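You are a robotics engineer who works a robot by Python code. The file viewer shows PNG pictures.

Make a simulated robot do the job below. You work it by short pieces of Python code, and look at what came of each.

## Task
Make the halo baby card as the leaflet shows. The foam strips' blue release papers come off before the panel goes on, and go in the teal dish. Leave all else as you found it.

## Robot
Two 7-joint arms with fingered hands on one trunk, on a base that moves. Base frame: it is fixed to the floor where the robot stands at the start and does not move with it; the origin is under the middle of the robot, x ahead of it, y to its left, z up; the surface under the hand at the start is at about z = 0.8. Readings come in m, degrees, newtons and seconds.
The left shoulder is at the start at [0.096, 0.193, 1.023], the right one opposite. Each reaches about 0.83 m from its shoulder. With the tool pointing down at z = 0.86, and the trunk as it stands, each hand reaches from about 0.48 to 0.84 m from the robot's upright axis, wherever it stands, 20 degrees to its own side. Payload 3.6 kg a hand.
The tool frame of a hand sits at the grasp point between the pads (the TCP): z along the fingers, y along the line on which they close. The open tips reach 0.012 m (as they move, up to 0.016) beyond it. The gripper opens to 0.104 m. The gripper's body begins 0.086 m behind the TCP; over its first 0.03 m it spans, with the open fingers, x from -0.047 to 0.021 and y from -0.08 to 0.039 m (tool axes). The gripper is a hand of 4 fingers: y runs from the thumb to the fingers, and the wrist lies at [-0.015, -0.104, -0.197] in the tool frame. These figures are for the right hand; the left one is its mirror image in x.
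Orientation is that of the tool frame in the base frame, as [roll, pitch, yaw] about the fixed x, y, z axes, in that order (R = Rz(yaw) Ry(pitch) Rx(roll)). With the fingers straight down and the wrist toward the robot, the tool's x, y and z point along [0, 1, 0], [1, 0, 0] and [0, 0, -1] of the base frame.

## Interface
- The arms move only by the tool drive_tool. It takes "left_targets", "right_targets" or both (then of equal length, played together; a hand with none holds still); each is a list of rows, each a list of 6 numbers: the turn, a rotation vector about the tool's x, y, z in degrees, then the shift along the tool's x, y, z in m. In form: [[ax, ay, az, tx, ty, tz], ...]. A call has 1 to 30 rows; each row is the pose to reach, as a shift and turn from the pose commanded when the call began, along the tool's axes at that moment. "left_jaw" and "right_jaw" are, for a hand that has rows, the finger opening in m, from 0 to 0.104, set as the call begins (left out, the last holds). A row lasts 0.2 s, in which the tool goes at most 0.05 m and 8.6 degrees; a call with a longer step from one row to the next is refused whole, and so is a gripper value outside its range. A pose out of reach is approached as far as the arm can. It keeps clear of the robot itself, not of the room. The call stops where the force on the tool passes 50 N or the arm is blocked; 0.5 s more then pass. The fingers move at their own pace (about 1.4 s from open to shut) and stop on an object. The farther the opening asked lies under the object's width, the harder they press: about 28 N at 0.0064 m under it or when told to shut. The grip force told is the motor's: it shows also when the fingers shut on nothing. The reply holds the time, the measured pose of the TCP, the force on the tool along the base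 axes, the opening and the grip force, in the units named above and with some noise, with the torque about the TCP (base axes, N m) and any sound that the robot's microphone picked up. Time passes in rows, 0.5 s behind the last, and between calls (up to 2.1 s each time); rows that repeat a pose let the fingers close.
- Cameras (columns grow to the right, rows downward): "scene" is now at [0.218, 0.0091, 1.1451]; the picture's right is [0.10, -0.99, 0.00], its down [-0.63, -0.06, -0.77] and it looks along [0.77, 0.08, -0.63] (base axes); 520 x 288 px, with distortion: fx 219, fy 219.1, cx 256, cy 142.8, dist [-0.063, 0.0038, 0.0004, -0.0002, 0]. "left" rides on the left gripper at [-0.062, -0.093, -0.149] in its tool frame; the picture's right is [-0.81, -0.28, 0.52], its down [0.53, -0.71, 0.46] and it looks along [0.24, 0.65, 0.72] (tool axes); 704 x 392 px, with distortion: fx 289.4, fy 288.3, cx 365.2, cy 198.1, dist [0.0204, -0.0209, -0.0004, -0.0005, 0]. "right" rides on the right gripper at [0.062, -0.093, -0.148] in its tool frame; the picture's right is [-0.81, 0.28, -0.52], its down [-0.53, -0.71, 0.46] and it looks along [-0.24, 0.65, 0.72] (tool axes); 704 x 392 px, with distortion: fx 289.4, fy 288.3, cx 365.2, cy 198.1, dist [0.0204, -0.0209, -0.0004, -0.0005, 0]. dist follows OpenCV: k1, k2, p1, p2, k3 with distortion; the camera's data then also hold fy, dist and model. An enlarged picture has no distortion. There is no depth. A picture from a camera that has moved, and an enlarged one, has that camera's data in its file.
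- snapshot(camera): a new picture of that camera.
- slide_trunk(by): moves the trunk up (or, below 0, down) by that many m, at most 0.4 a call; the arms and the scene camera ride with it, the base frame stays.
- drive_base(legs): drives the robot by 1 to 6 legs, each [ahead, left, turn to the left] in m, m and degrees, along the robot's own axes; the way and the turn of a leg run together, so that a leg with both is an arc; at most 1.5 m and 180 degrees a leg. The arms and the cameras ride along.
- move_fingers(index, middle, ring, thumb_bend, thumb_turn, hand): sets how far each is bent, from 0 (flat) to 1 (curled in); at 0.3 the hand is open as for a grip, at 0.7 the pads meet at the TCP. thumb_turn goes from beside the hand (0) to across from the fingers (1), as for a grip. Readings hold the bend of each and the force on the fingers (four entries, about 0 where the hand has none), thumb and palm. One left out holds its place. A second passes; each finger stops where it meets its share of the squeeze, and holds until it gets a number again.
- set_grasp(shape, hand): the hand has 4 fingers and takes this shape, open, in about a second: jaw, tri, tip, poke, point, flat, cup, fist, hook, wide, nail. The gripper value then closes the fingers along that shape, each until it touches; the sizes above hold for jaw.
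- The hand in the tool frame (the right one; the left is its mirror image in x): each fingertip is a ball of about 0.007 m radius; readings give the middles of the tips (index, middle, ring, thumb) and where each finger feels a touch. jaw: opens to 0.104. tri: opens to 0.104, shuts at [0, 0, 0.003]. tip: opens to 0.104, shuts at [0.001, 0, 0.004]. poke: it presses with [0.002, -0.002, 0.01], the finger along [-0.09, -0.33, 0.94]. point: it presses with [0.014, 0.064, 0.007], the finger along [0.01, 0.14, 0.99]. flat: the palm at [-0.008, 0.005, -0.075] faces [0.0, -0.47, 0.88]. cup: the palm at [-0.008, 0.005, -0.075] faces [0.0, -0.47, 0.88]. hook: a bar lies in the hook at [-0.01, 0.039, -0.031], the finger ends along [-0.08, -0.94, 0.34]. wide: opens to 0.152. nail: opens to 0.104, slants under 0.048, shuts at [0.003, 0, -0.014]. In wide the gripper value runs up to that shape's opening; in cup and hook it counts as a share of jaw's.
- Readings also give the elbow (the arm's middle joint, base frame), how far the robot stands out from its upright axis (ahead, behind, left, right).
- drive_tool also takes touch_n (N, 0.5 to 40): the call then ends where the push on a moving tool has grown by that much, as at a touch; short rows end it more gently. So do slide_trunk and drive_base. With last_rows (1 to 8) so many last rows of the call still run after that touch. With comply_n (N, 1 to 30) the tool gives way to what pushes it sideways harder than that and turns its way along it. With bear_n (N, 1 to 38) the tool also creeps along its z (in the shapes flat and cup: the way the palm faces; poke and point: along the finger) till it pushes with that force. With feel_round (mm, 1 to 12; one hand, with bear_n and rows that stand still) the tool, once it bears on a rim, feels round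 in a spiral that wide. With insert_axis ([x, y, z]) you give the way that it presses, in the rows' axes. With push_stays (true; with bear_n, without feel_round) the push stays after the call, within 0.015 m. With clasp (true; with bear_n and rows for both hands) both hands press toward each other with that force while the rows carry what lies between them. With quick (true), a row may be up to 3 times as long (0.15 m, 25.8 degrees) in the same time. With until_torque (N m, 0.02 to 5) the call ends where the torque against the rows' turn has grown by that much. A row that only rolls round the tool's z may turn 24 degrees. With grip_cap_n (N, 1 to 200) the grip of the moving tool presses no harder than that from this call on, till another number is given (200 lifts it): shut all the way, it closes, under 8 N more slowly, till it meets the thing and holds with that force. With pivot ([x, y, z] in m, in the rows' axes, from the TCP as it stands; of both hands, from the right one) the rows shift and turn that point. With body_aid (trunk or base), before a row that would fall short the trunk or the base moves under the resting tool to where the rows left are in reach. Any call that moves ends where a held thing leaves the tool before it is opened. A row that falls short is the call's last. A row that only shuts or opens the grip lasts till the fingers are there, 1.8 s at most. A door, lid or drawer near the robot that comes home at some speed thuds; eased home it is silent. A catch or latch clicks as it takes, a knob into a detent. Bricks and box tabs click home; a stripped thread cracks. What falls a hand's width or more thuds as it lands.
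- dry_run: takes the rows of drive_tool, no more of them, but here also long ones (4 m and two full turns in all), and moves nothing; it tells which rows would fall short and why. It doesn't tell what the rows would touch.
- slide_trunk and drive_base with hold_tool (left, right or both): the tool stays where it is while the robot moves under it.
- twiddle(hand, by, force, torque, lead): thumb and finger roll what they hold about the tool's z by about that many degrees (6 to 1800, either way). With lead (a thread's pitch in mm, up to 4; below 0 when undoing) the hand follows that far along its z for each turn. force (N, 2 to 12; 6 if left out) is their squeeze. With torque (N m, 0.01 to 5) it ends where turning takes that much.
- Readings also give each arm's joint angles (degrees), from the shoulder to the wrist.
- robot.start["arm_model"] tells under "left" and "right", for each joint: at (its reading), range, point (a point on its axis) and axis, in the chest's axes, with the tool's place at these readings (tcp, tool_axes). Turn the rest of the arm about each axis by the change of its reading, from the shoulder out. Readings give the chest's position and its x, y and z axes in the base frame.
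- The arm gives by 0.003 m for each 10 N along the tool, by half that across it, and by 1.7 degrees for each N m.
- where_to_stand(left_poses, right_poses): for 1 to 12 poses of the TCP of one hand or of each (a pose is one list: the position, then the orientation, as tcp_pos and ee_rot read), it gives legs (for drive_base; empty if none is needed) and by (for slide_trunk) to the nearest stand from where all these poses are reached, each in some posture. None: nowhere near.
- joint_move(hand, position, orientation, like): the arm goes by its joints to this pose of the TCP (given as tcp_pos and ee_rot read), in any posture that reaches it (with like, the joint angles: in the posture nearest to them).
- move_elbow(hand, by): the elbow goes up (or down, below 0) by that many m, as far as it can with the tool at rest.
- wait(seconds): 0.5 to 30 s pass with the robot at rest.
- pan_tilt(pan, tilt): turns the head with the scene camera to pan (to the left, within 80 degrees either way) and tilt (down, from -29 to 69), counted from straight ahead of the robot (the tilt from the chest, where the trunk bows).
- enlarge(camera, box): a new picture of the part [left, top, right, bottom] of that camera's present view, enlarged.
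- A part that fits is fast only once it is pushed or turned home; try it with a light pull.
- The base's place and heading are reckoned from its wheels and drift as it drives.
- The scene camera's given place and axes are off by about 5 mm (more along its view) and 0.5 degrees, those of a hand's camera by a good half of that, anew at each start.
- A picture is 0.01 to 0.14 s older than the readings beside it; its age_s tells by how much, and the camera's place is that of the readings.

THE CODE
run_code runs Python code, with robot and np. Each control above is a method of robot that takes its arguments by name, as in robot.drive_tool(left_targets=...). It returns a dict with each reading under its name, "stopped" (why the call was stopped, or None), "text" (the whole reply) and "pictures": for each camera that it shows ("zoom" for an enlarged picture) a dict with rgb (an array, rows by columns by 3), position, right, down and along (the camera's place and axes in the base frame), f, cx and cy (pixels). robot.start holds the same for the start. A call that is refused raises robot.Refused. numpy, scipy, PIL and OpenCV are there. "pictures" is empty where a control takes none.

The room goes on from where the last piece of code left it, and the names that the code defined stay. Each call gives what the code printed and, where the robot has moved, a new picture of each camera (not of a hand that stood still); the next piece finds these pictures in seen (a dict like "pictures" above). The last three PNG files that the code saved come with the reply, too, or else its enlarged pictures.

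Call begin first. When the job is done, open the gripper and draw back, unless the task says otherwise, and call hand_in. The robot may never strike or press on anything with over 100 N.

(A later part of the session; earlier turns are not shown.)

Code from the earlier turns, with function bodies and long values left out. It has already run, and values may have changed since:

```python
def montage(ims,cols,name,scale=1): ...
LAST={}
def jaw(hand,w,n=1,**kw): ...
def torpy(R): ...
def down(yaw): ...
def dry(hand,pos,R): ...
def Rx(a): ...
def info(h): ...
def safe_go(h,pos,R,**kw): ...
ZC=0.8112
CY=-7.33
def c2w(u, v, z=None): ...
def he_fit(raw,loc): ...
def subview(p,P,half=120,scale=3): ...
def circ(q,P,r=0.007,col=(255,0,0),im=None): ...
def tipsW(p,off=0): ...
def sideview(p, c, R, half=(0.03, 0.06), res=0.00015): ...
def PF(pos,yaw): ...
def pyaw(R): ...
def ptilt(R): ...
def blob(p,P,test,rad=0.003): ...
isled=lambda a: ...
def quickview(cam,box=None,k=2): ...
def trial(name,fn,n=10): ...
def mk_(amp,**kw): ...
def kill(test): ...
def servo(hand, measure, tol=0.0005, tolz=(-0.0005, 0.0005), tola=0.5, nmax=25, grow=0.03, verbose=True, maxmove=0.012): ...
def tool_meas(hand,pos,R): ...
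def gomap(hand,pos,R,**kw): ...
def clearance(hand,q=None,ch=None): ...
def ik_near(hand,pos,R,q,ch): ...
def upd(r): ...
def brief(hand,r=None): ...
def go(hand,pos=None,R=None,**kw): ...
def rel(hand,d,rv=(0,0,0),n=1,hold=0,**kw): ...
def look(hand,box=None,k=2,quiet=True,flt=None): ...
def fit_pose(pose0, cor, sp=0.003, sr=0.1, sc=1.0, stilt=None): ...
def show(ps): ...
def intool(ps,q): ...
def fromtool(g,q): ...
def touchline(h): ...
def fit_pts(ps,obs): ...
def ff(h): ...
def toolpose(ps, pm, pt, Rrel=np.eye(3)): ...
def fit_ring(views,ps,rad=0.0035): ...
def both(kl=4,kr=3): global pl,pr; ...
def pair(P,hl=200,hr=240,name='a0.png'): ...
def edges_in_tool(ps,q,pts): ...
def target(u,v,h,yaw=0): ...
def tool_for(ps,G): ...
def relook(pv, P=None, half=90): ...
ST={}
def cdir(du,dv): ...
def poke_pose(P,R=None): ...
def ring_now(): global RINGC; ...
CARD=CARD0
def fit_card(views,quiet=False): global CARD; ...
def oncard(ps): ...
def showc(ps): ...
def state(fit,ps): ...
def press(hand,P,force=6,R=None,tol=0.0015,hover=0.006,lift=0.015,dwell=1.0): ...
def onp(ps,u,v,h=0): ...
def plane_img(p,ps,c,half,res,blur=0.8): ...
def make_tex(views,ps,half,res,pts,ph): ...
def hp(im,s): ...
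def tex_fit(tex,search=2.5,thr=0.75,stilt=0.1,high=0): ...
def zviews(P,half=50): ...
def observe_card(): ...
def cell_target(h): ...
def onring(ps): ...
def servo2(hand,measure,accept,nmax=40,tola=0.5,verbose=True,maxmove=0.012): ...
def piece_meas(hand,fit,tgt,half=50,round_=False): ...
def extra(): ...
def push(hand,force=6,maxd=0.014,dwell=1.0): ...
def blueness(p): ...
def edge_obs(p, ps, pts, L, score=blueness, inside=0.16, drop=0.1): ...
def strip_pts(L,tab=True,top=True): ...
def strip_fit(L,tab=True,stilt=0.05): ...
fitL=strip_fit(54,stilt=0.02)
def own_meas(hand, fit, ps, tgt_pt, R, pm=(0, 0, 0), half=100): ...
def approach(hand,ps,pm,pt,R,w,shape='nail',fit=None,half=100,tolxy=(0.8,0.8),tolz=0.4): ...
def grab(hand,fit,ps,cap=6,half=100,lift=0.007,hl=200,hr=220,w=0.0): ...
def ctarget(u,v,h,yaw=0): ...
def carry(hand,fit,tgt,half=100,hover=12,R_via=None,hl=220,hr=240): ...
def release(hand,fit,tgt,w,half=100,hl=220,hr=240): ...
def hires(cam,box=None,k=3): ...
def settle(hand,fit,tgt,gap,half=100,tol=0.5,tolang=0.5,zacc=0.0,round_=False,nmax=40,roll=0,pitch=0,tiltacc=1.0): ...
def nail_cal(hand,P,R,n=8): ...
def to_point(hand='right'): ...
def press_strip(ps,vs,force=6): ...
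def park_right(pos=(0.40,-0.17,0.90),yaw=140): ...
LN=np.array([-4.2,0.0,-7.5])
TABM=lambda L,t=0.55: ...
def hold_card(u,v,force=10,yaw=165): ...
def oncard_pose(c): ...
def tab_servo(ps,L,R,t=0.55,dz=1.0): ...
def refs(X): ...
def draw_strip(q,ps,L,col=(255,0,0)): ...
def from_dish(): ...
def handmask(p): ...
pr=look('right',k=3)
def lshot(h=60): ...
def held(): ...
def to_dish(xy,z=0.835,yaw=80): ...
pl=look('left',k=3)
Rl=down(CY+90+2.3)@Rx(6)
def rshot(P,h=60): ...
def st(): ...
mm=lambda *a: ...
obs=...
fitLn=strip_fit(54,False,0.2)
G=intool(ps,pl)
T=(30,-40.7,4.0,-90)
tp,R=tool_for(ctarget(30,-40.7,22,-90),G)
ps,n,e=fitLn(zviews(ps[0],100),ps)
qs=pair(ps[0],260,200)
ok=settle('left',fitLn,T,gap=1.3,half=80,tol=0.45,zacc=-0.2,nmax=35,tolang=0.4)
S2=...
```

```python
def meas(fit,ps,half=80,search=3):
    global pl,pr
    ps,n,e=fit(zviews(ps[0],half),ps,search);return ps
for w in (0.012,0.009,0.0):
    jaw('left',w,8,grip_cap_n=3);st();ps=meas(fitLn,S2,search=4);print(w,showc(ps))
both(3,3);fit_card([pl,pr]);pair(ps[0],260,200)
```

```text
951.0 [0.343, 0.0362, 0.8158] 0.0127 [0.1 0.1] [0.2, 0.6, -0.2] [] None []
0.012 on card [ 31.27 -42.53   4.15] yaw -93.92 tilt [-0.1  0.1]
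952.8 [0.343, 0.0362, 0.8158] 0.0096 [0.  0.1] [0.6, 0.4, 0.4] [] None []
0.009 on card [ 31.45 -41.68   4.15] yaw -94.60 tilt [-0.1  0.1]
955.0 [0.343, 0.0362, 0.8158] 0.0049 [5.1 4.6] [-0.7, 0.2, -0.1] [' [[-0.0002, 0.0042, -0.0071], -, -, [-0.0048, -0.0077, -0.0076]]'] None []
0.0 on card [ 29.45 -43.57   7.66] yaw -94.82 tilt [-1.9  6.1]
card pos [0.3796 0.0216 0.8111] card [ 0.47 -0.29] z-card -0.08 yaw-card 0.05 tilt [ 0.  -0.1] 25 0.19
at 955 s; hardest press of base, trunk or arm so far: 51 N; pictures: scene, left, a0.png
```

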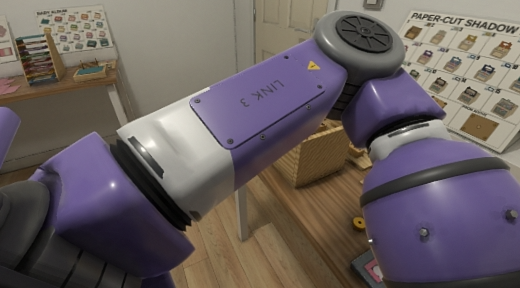

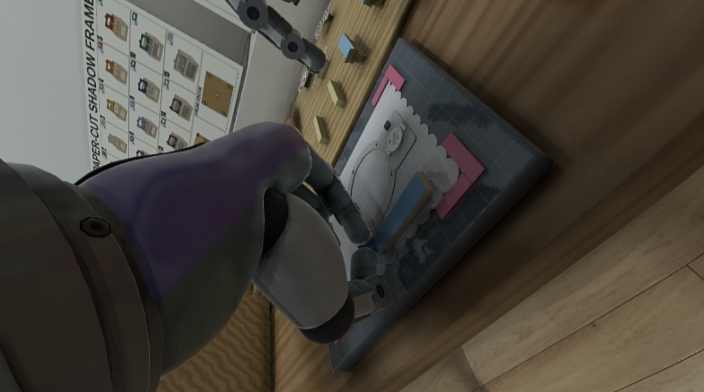

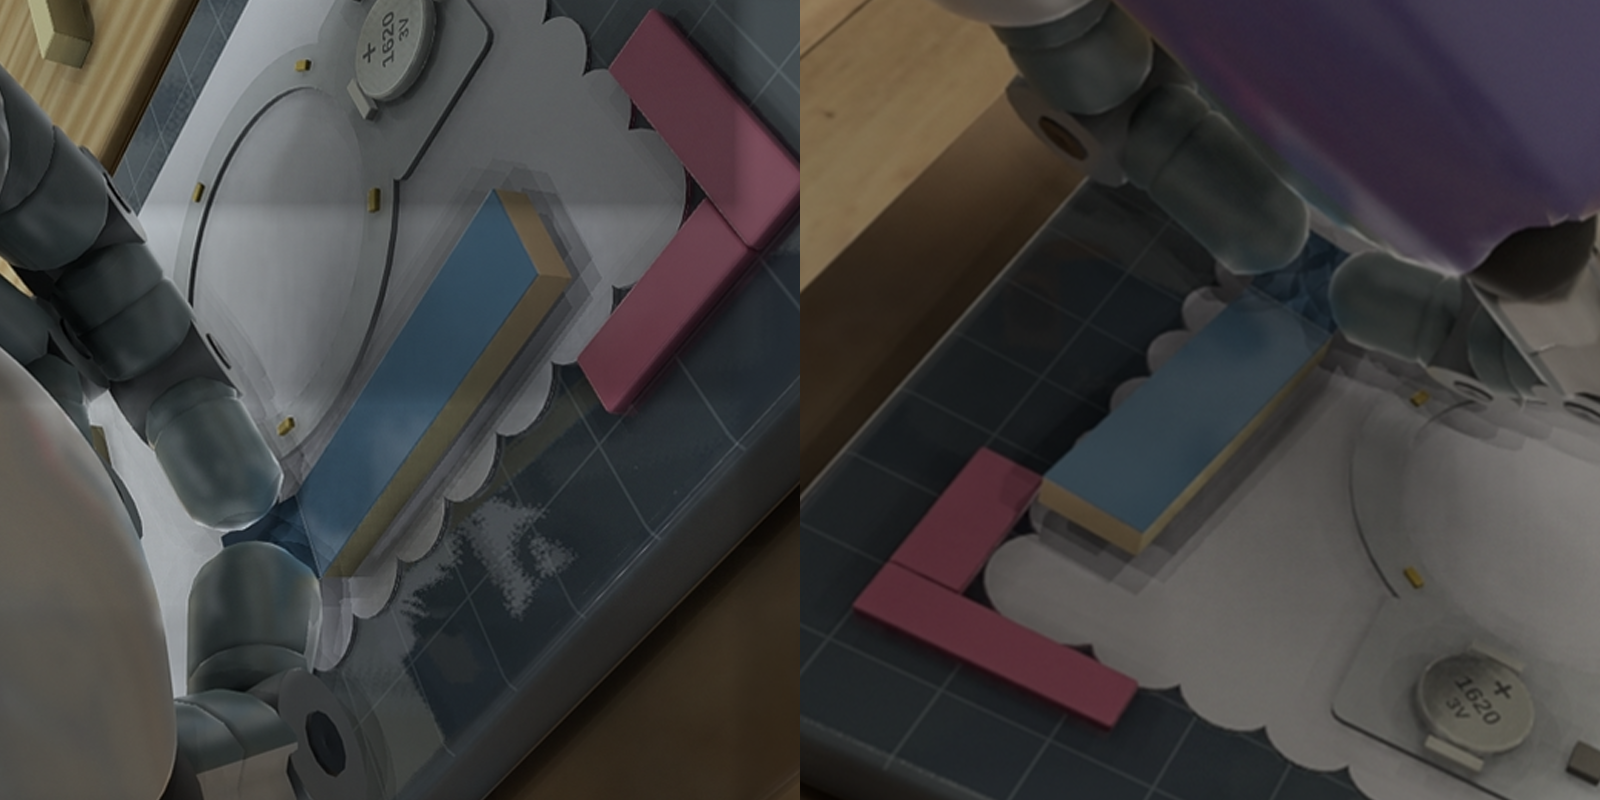

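```python
rel('left',[0,0,0.004],n=2)
pl=look('left',k=3);ps=meas(fitLn,(ps[0]+[0,0,0.004],ps[1]));print(showc(ps));st()
for cap in (2,1.5,1):
    jaw('left',0.0,8,grip_cap_n=cap);st();ps=meas(fitLn,ps);print(cap,showc(ps))
pl=look('left',k=3);pair(ps[0],260,200)
```

```text
on card [ 29.94 -42.63  10.96] yaw -94.91 tilt [-1.9  6.2]
955.7 [0.3446, 0.0359, 0.8193] 0.0049 [5.1 4.6] [0.1, 0.5, 0.3] [' [[-0.0011, 0.0036, -0.0085], -, -, [-0.0052, -0.0078, -0.0085]]'] None []
957.4 [0.3446, 0.0359, 0.8192] 0.0049 [5.1 4.8] [-0.1, 0.4, -0.2] [' [[-0.0012, 0.0044, -0.0087], -, -, [-0.0046, -0.0079, -0.008]]'] None []
2 on card [ 29.97 -42.65  10.99] yaw -94.88 tilt [-1.8  6.2]
959.1 [0.3446, 0.0359, 0.8192] 0.0051 [4.5 4.3] [-0.8, 0.3, -0.1] [' [[-0.0015, 0.0049, -0.0084], -, -, [-0.0054, -0.0077, -0.0079]]'] None []
1.5 on card [ 29.82 -43.67  10.85] yaw -96.85 tilt [-3.9  5.8]
960.8 [0.3446, 0.0359, 0.8192] 0.0051 [4.6 4.2] [0.9, -1.1, 0.7] [' [[-0.0012, 0.0039, -0.008], -, -, [-0.0048, -0.0079, -0.0077]]'] None []
1 on card [ 29.82 -43.67  10.85] yaw -96.88 tilt [-3.9  5.8]
at 961 s; hardest press of base, trunk or arm so far: 51 N; pictures: scene, left, a0.png
```

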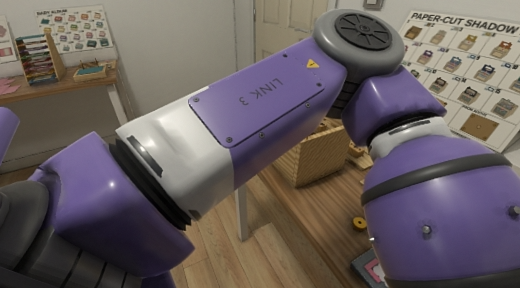

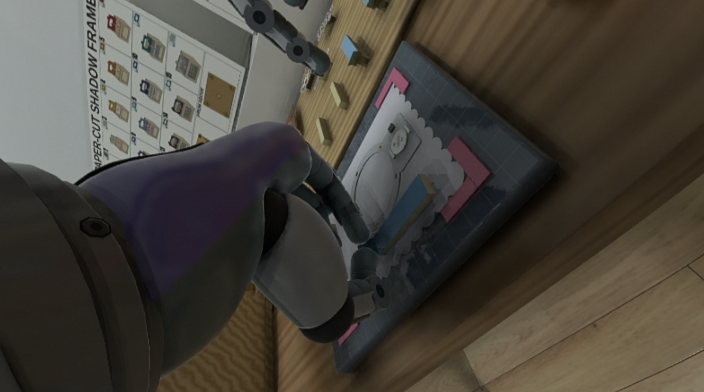

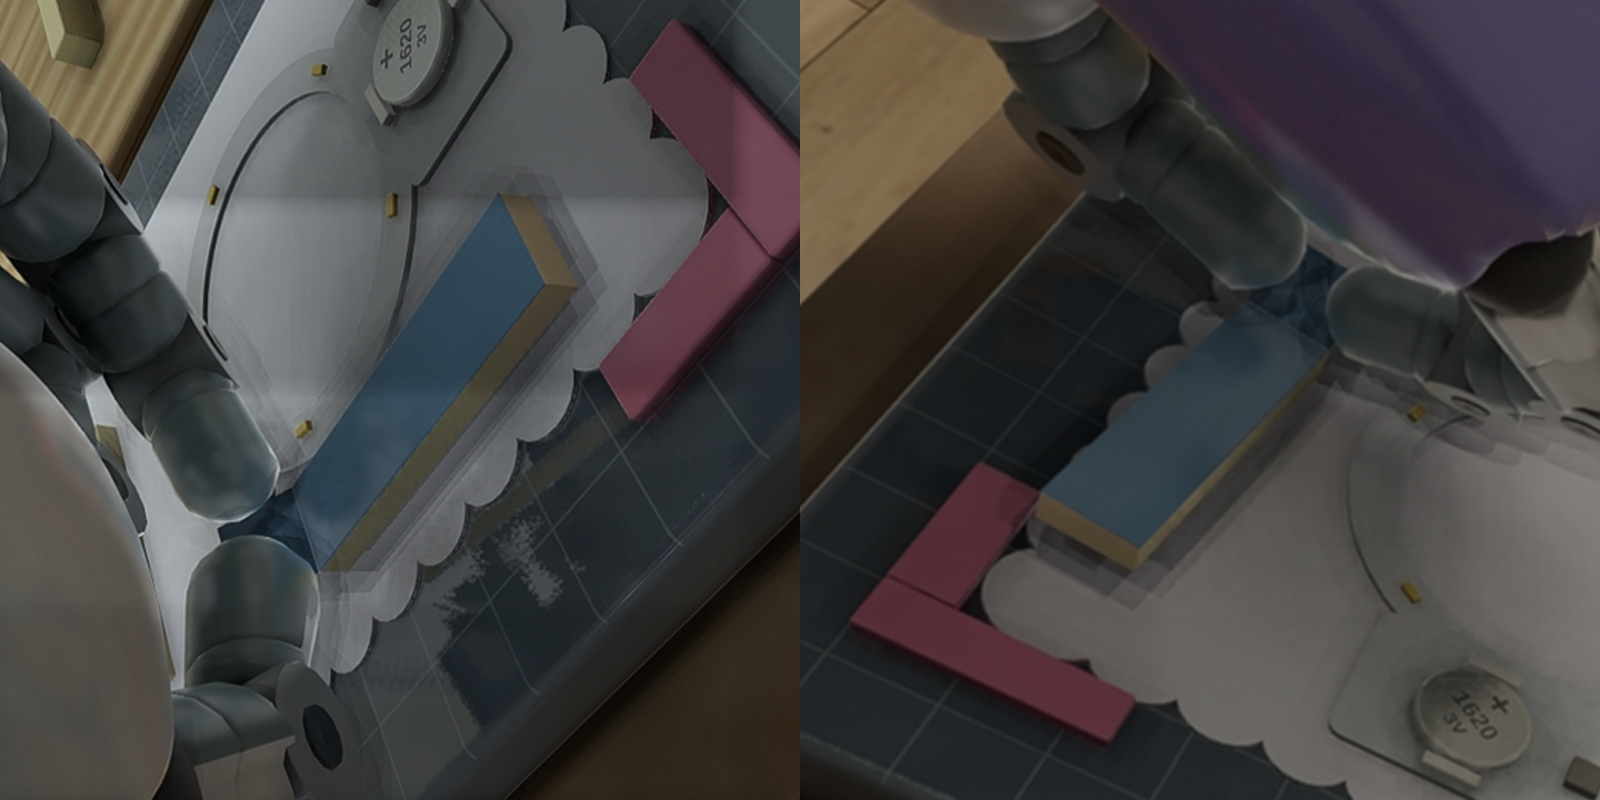

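```python
jaw('left',0.0,4,grip_cap_n=2)
pl=look('left',k=3);ps=meas(fitLn,ps);ST['G']=intool(ps,pl);ST['obs']=pr
T2=(29.3,-39.1,4.0,-87)
tp,R=tool_for(ctarget(T2[0],T2[1],11,T2[3]),ST['G']);print(torpy(R),dry('left',tp,R).split('\n')[0]);gomap('left',tp,R,step=0.005,astep=2);st()
ok=settle('left',fitLn,T2,gap=1.0,half=80,tol=0.6,zacc=-0.2,nmax=35,tolang=0.5);print(showc(ST['ps']),(ST['G'][0]*1000).round(1))
if ok:
    S2=release('left',fitLn,T2,0.018,hl=260,hr=200)
else:
    both(3,3);pair(ST['ps'][0],220,240)
```

```text
[-179.2344  -35.0448   89.3725] every row is in reach
963.6 [0.3418, 0.0387, 0.8254] 0.0048 [4.8 4.1] [0.3, -0.1, 0.3] [' [[0.0001, 0.0041, -0.0076], -, -, [-0.0045, -0.0084, -0.008]]'] None []
   0 [-0.08  0.79  1.96] [-0.15  0.04  0.3 ] [4.8 4.2] -1.1
   1 [ 0.41 -0.39  0.68] [-0.16 -0.02  0.25] [4.8 4.3] -0.5
   2 [ 0.08  0.7  -0.36] [-0.15 -0.08  0.23] [4.7 4.2] -0.2
   3 [-0.33 -0.1   0.47] [-0.13  0.02  0.23] [4.8 4.3] 0.2
   4 [-0.44 -0.05  0.56] [-0.14 -0.03  0.25] [4.7 4.2] 0.1
   5 [ 0.49 -0.53 -0.49] [-0.18  0.03  0.26] [4.8 4.2] 1.4
   6 [-0.43 -0.04  0.54] [-0.16 -0.04  0.22] [4.7 4.2] 0.5
   7 [ 0.56 -0.59 -0.35] [-0.13  0.05  0.25] [4.8 4.2] 0.4
   8 [ 0.26  1.11 -0.08] [-0.18 -0.02  0.23] [4.8 4.2] 0.0
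   9 [ 0.53 -0.26  1.01] [-0.15 -0.06  0.22] [4.7 4.2] 0.2
   10 [-0.69 -0.74  0.84] [-0.15 -0.01  0.22] [4.8 4.1] 0.8
   11 [-0.33  0.23 -0.07] [-0.15 -0.08  0.25] [4.8 4.2] -0.5
servo ok after 11 [-0.33  0.23 -0.07] [-0.15 -0.08  0.25]
on card [ 28.97 -38.87   4.93] yaw -86.75 tilt [-0.   0.2] [-33.1  -4.8 -24.5]
before on card [ 28.97 -38.87   4.93] yaw -86.75 tilt [-0.   0.2]
left t=973.6 pos=[0.3419, 0.0387, 0.8159] rot=[-178.7, -35.1, 89.8] F=[0.07, 0.12, -0.2] w=0.0178 gf=0.1 ff=[0.0, 0.1, 0.0, 0.0, 0.0, 0.1]
card pos [0.3796 0.0217 0.8111] card [ 0.44 -0.32] z-card -0.07 yaw-card 0.07 tilt [ 0.  -0.1] 26 0.21
after on card [ 31.15 -39.69   4.27] yaw -88.68 tilt [-0.2  0. ] 112 0.1
at 974 s; hardest press of base, trunk or arm so far: 51 N; pictures: scene, left, a0.png
```

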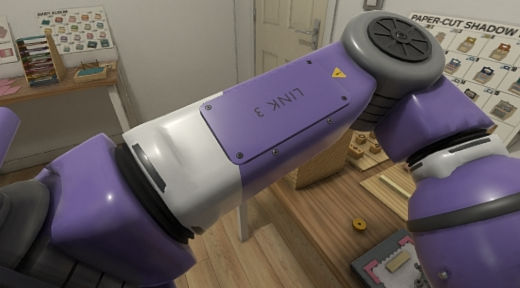

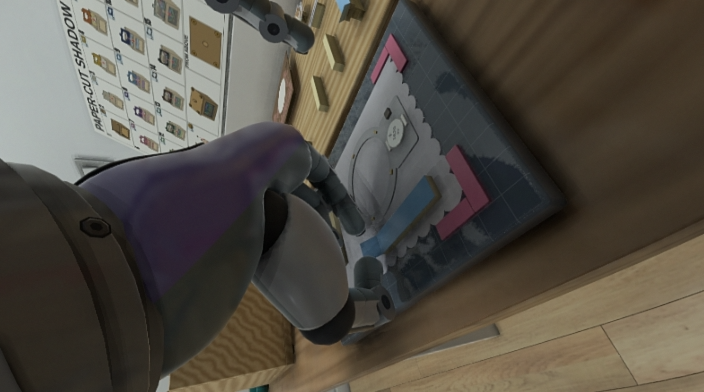

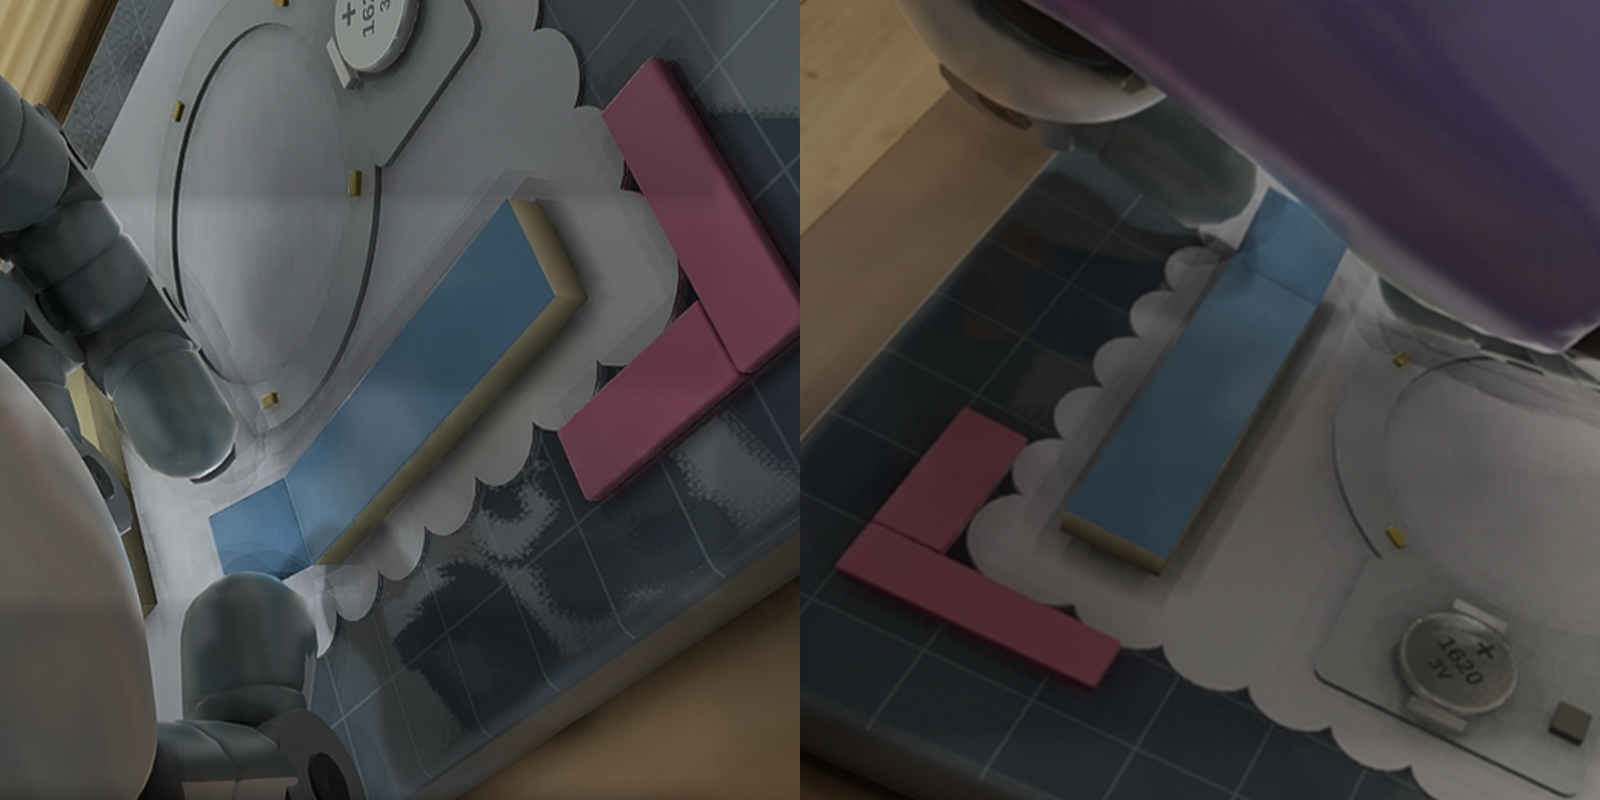

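```python
NB={'left':np.array([-4.2,0,-7.5]),'right':np.array([3.2,-1.8,-4.4])}
def tool_servo(hand,tp,R,tol=0.8,tolz=0.5,verbose=False):
    m=tool_meas(hand,tp,R);e,a,_=m()
    if e[2]>0.016: rel(hand,-e+[0,0,0.012],-a,n=4);e,a,_=m()
    if e[2]>0.003: rel(hand,-e+[0,0,0.0015],-a,n=4,touch_n=2.5)
    if LAST['stopped']: brief(hand)
    return servo2(hand,m,lambda e,a,k:np.linalg.norm(e[:2])<tol*(1+.03*k) and abs(e[2])<tolz*(1+.03*k) and np.linalg.norm(a)<1,tola=0.8,verbose=verbose)
def nudge(hand,fit,ps,P,yaw,finger,left,w0=0.026,gap=3.0,half=80):
    # P: world point of the edge at the height of the nail's underside; left(ps): mm still to push
    R=down(yaw);s=1 if finger=='index' else -1
    jaw(hand,w0,4)
    tp=P-R@((NB[hand]+[0,s*(w0*500+2-gap),0])/1000)
    gomap(hand,tp+[0,0,0.03],R);gomap(hand,tp+[0,0,0.012],R)
    if not tool_servo(hand,tp,R): raise RuntimeError('servo')
    both(3,3);fit_card([pl,pr]);ps=meas(fit,ps,half);l0=left(ps);w=w0;print('start',showc(ps),round(l0,2));l=l0
    while l>0.15 and w>w0-0.018:
        w-=min(0.002,max(0.0005,l*0.0012));jaw(hand,w,4);ps=meas(fit,ps,half,2);l=left(ps);print('  ',round(w,4),LAST[hand+'_grip_width'],showc(ps),round(l,2),ff(hand)[[0,4]])
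        if ff(hand).max()>1.5: break
    jaw(hand,w0,4);rel(hand,[0,0,0.03],n=5)
    return ps
def cp(ps,u,v,h=0): return CARD[1].T@(onp(ps,u,v,h)-CARD[0])*1000
jaw('left',0.026,4);rel('left',[0,0.004,0.03],n=6)
S2=nudge('left',fitL,S2,onp(S2,-6.35,13,-3.0),CY+90,'index',lambda ps:cp(ps,0,27)[1]+40.7)
both(3,3);pair(S2[0],260,200)
```

```text
servo ok after 2 [-0.11 -0.02  0.03] [-0.15  0.18 -0.08]
card pos [0.3796 0.0217 0.8111] card [ 0.43 -0.28] z-card -0.11 yaw-card 0.04 tilt [-0. -0.] 25 0.18
start on card [ 31.05 -39.71   4.14] yaw -88.61 tilt [-0.5  0.2] 1.64
   0.024 0.0245 on card [ 31.1  -39.71   4.05] yaw -88.62 tilt [-0.5  0.3] 1.64 [0.1 0. ]
   0.0221 0.0221 on card [ 31.1  -39.71   4.02] yaw -88.63 tilt [-0.4  0.3] 1.63 [0.  0.1]
   0.0201 0.021 on card [ 31.1  -39.77   4.03] yaw -88.73 tilt [-0.4  0.2] 1.53 [0. 0.]
   0.0183 0.0179 on card [ 31.15 -40.82   4.01] yaw -90.11 tilt [-0.3  0.3] -0.18 [0.1 0.1]
at 988 s; hardest press of base, trunk or arm so far: 51 N; pictures: scene, left, a0.png
```

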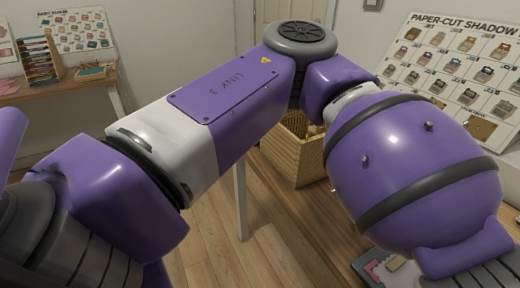

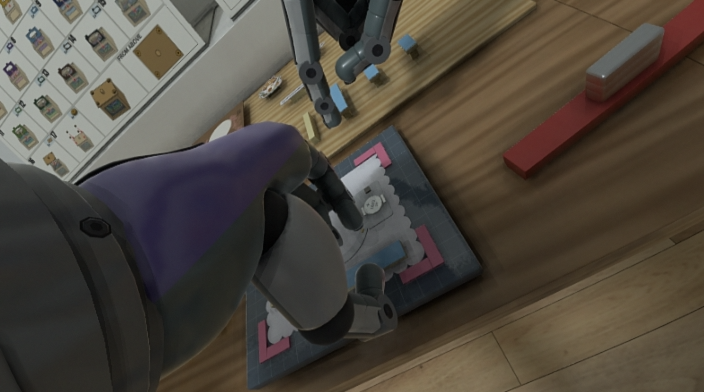

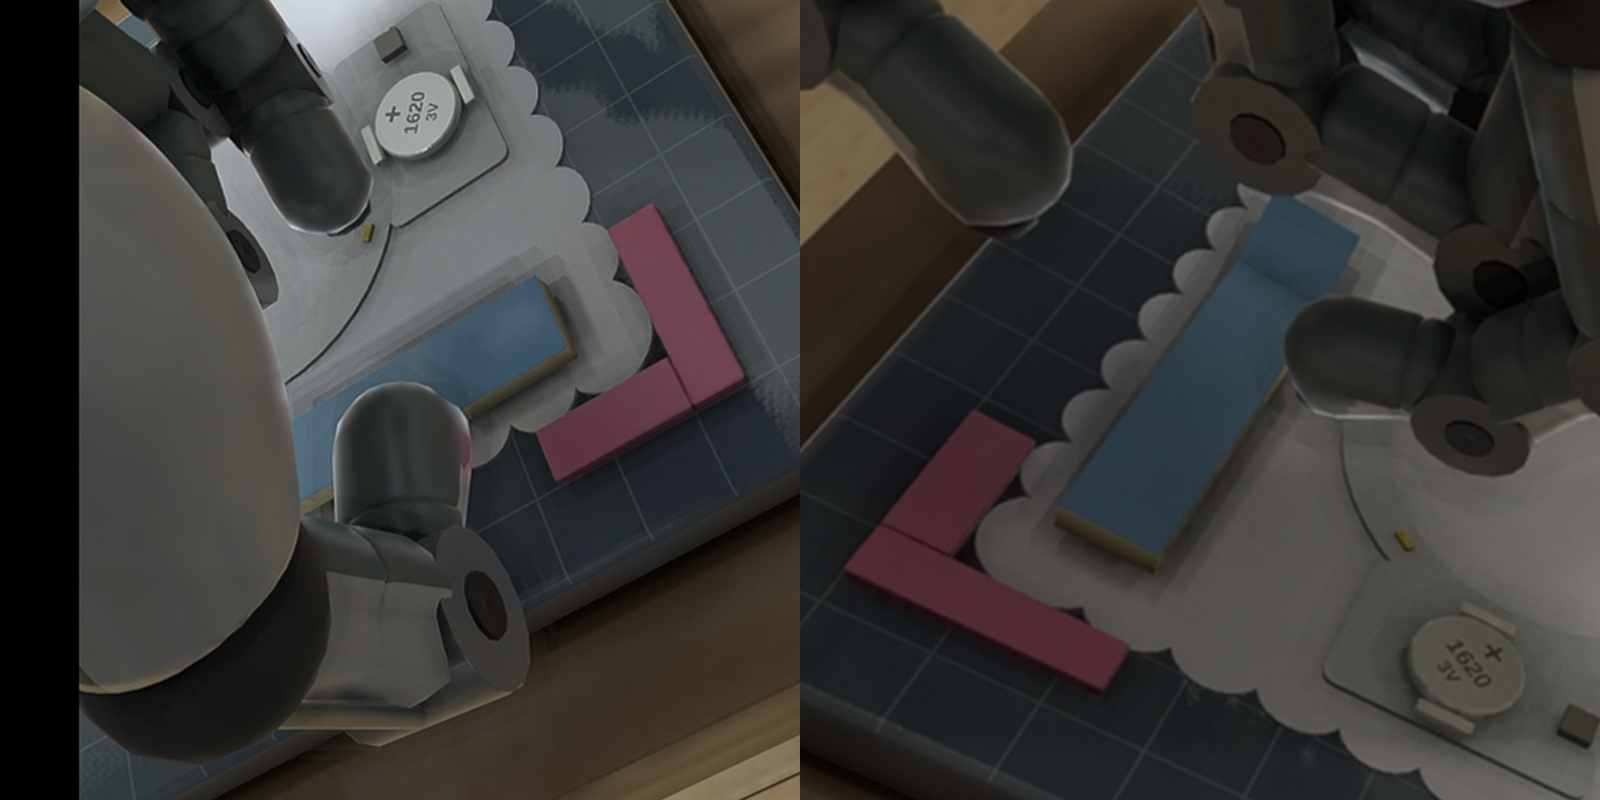

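```python
rel('left',[0,0.01,0.03],n=3);observe_card()
safe_go('right',[0.38,-0.07,0.87],down(160))
to_point()
for v in (0,17,-17): press('right',onp(S2,0,v),16,tol=0.0015,lift=0.018,dwell=2.0)
park_right((0.385,-0.075,0.865),150)
both(3,3);fit_card([pl,pr]);S2,n,e=fitL(zviews(S2[0],80),S2);print(showc(S2),n,e);pair(S2[0],220,240)
```

```text
left clearance 0.044
servo ok after 0 [-0.66  0.51 -0.58] [-0.07 -0.14 -0.28]
  pressed [-1.83, -2.05, 11.96] [12.2  0.1] ['[[0.0155, 0.0654, 0.0049], -, -, -]'] []
servo ok after 0 [-1.35  0.39 -0.23] [-0.12  0.58 -0.26]
  pressed [-1.84, -3.49, 9.55] [11.4  0. ] ['[[0.0159, 0.066, 0.0053], -, -, -]'] []
servo ok after 1 [ 0.06 -0.17  0.19] [ 0.18 -0.17  0.24]
  pressed [-0.13, -0.64, 13.0] [13.6  0. ] ['[[0.0159, 0.0668, 0.004], -, -, -]'] []
right t=1028.6 pos=[0.3846, -0.0731, 0.8626] rot=[-180.0, -0.4, 149.7] F=[0.7, -0.1, 0.3] w=0.0001 gf=0.0 ff=[0.1, 0.0, 0.0, 0.1, 0.1, 0.0]
   err [-0.0004  0.0019 -0.0024]
card pos [0.3798 0.0217 0.8112] card [ 0.41 -0.11] z-card -0.04 yaw-card -0.02 tilt [0.  0.1] 51 0.11
on card [ 31.23 -40.67   4.24] yaw -90.01 tilt [-1.8 -0.4] 135 0.467201254053186
at 1029 s; hardest press of base, trunk or arm so far: 51 N; pictures: scene, right, left, a0.png
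```

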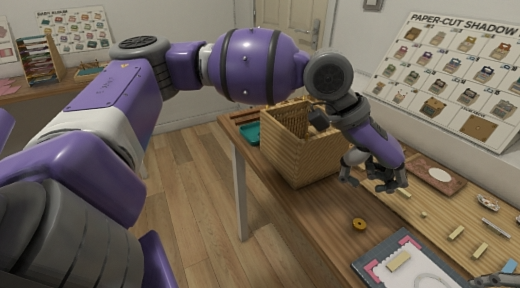

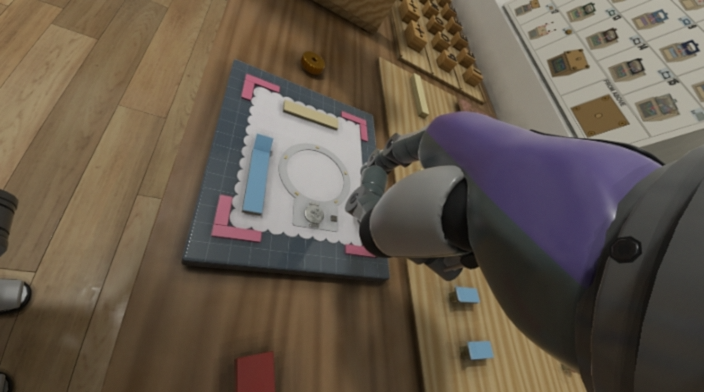

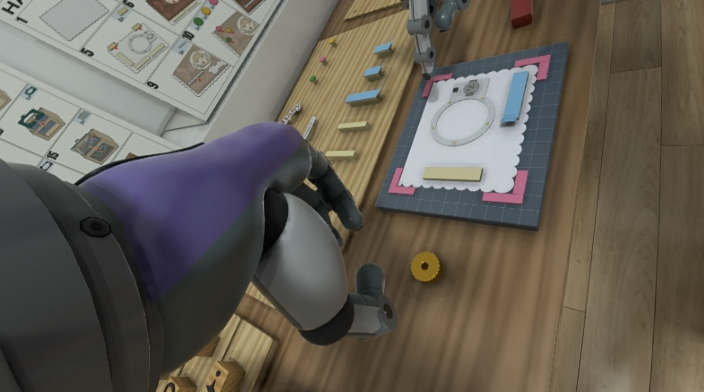

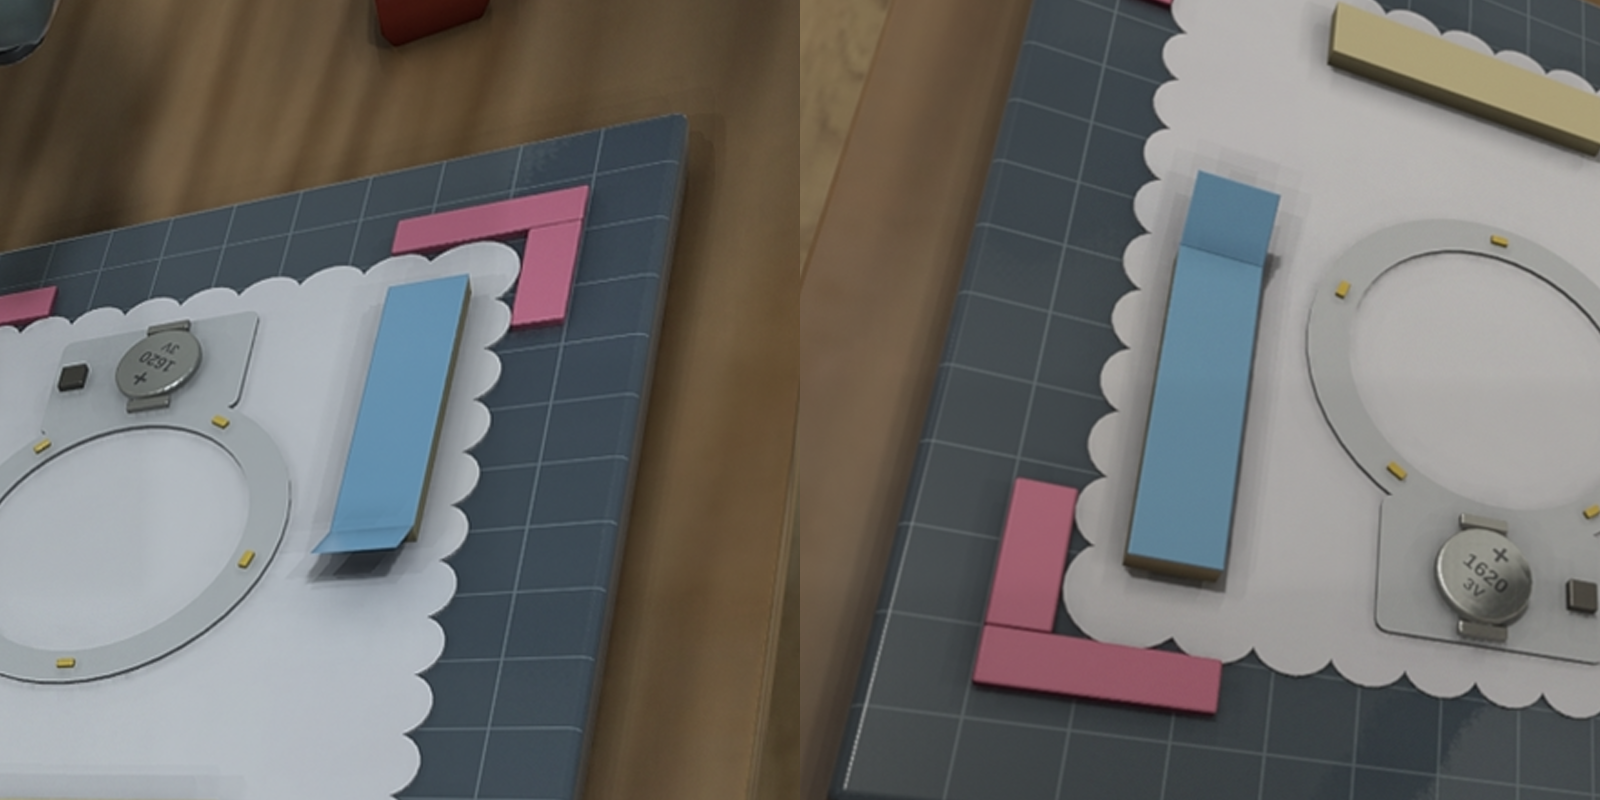

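```python
C2=oncard(S2);C2=(np.r_[C2[0][:2],4.1],C2[1])
def peel_setup(C,L,hold=(27,8),yaw=None,t=0.62,dz=3.2,roll=0,force=8,hyaw=165):
    global pl,pr,Sx,Rl
    if hold: hold_card(*hold,force=force,yaw=hyaw)
    pl=look('left',k=3);fit_card([pl]);Sx=oncard_pose(C)
    jaw('left',0.016,3,grip_cap_n=3)
    Rl=down(CY+180+C[1] if yaw is None else yaw)@Rx(roll)
    tp=onp(Sx,*TABM(L,t))-Rl@((LN+[0,0,-dz])/1000)
    safe_go('left',tp+[0,0.03,0.06],Rl);gomap('left',tp+[0,0,0.03],Rl,touch_n=3)
    if LAST['stopped']: raise RuntimeError('stopped')
    both(3,3);fit_card([pl,pr]);Sx=oncard_pose(C)
    return tab_servo(Sx,L,Rl,t=t,dz=dz)
ok=peel_setup(C2,54)
ims=[];Pt=onp(Sx,0,-8);pr=look('right',k=3)
lshot(90);rshot(Pt,80)
if ok:
    jaw('left',0.0,12,grip_cap_n=3);st();print(LAST['left_mean force'],LAST['right_mean force']);lshot(90);rshot(Pt,80)
montage(ims,2,'a0.png')
```

```text
right t=1030.4 pos=[0.3838, -0.072, 0.8225] rot=[-179.8, 0.0, 165.1] F=[-0.1, 0.1, -0.2] w=0.0001 gf=0.0 ff=[0.0, 0.0, 0.1, 0.1, 0.0, 0.0]
   err [ 0.0021 -0.0011 -0.0019]
  pressed [0.24, 0.01, 5.84] [6.1 0. ] ['[[0.0149, 0.0656, 0.0049], -, -, -]'] []
card pos [0.3803 0.022  0.8112] card [-0.02  0.32] z-card -0.02 yaw-card -0.02 tilt [ 0. -0.] 26 0.1
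localize: only 1 matches
card pos [0.3802 0.0217 0.8113] card [0.3  0.25] z-card 0.07 yaw-card 0.00 tilt [ 0.1 -0. ] 11 0.19
localize: only 1 matches
0.08289243873312596
   0 [0.21 0.03 0.4 ] [-0.01 -0.1  -0.07] [0. 0.] 0.6
servo ok after 0 [0.21 0.03 0.4 ] [-0.01 -0.1  -0.07]
1050.5 [0.3412, 0.0323, 0.8119] 0.0075 [2.6 2.1] [0.9, 0.5, 0.5] [' [[-0.0029, 0.0046, -0.0076], -, -, [-0.002, -0.0082, -0.0097]]'] None []
[0.51, -0.12, 0.2] [0.27, 0.33, 6.62]
at 1050 s; hardest press of base, trunk or arm so far: 51 N; pictures: scene, right, left, a0.png
```

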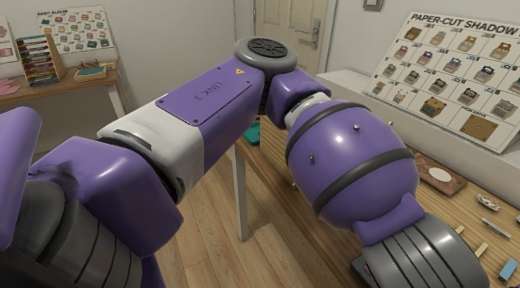

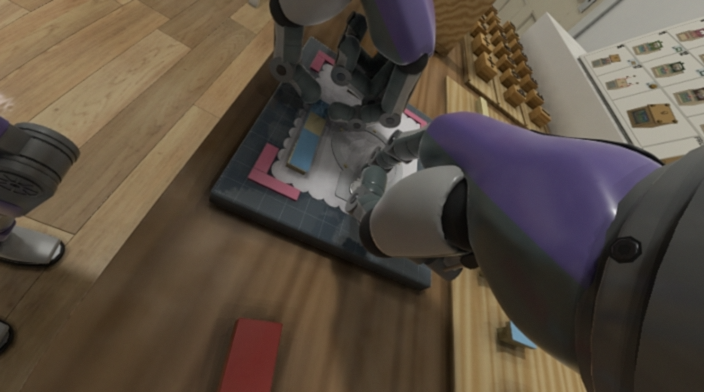

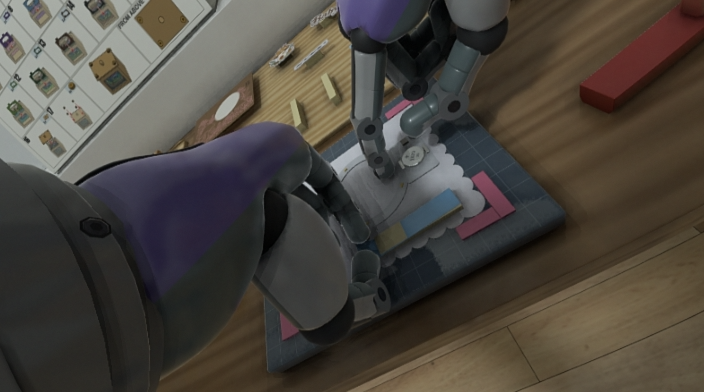

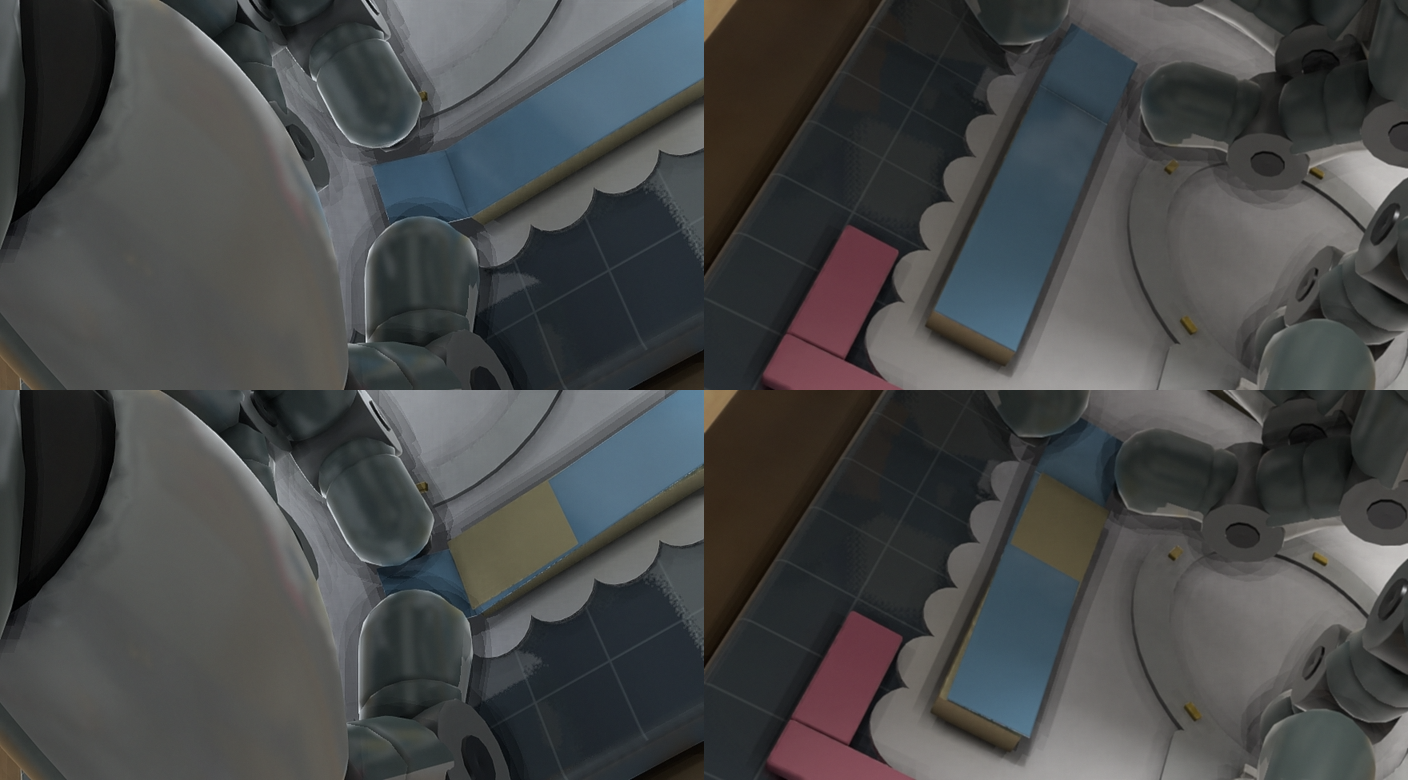

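```python
ims=[]
for k in range(3):
    rel('left',[0,0,0.0012],n=2,hold=3);st();print(LAST['left_mean force'],LAST['right_mean force']);lshot(90);rshot(Pt,80)
montage(ims,2,'a0.png')
```

```text
1051.9 [0.3401, 0.0325, 0.8124] 0.0 [0. 0.] [-0.2, 0.1, 0.4] [] stopped in row 5 (left hand): the held thing left the tool; the commanded pose is now the measured one []
[0.21, -0.52, 0.12] [-0.41, 0.97, 6.47]
1053.4 [0.34, 0.0325, 0.8126] 0.0 [0.1 0. ] [-1.3, -0.5, 0.5] [] None []
[0.2, 0.04, -0.09] [-0.2, -0.38, 2.11]
1054.7 [0.341, 0.0328, 0.8152] 0.0 [0.1 0. ] [0.8, -0.7, 0.2] [] None []
[0.11, -0.15, 0.2] [0.0, -0.66, 0.97]
at 1055 s; hardest press of base, trunk or arm so far: 51 N; pictures: scene, left, a0.png
```

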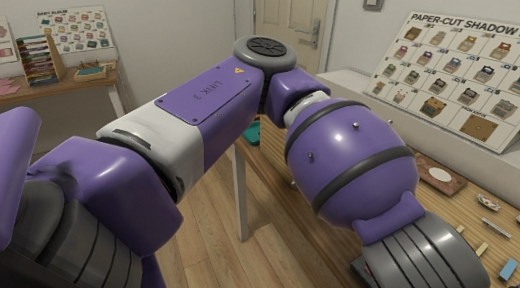

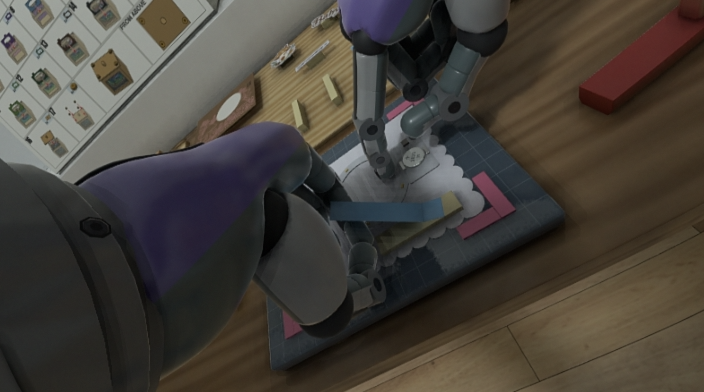

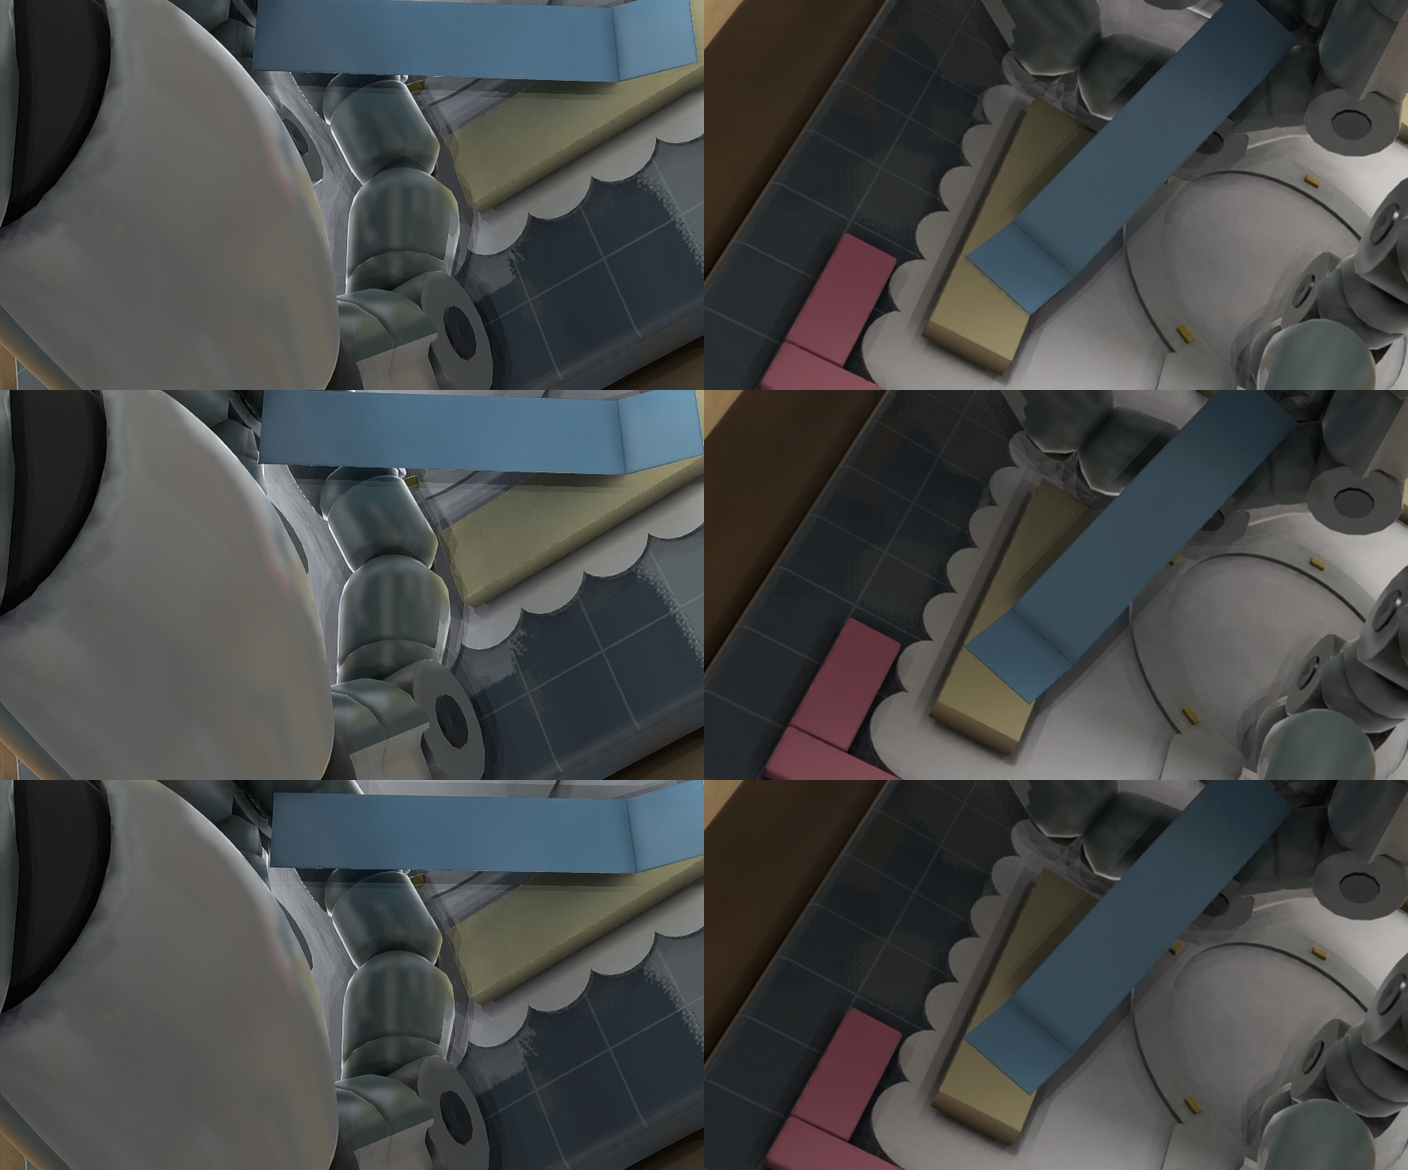

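```python
both(3,3);qs=pair(c2w(20,-35,ZC+0.015),230,230);brief('left');brief('right')
```

```text
left t=1054.7 pos=[0.341, 0.0328, 0.8152] rot=[179.9, 0.0, 82.6] F=[0.11, -0.15, 0.2] w=0.0 gf=3.4 ff=[0.1, 0.0, 0.0, 0.0, 0.0, 0.1]
right t=1054.7 pos=[0.383, -0.0729, 0.8166] rot=[179.0, -0.1, 165.1] F=[0.0, -0.66, 0.97] w=0.096 gf=0.0 ff=[1.3, 0.1, 0.0, 0.1, 0.0, 0.1]
at 1055 s; hardest press of base, trunk or arm so far: 51 N; pictures: a0.png
```

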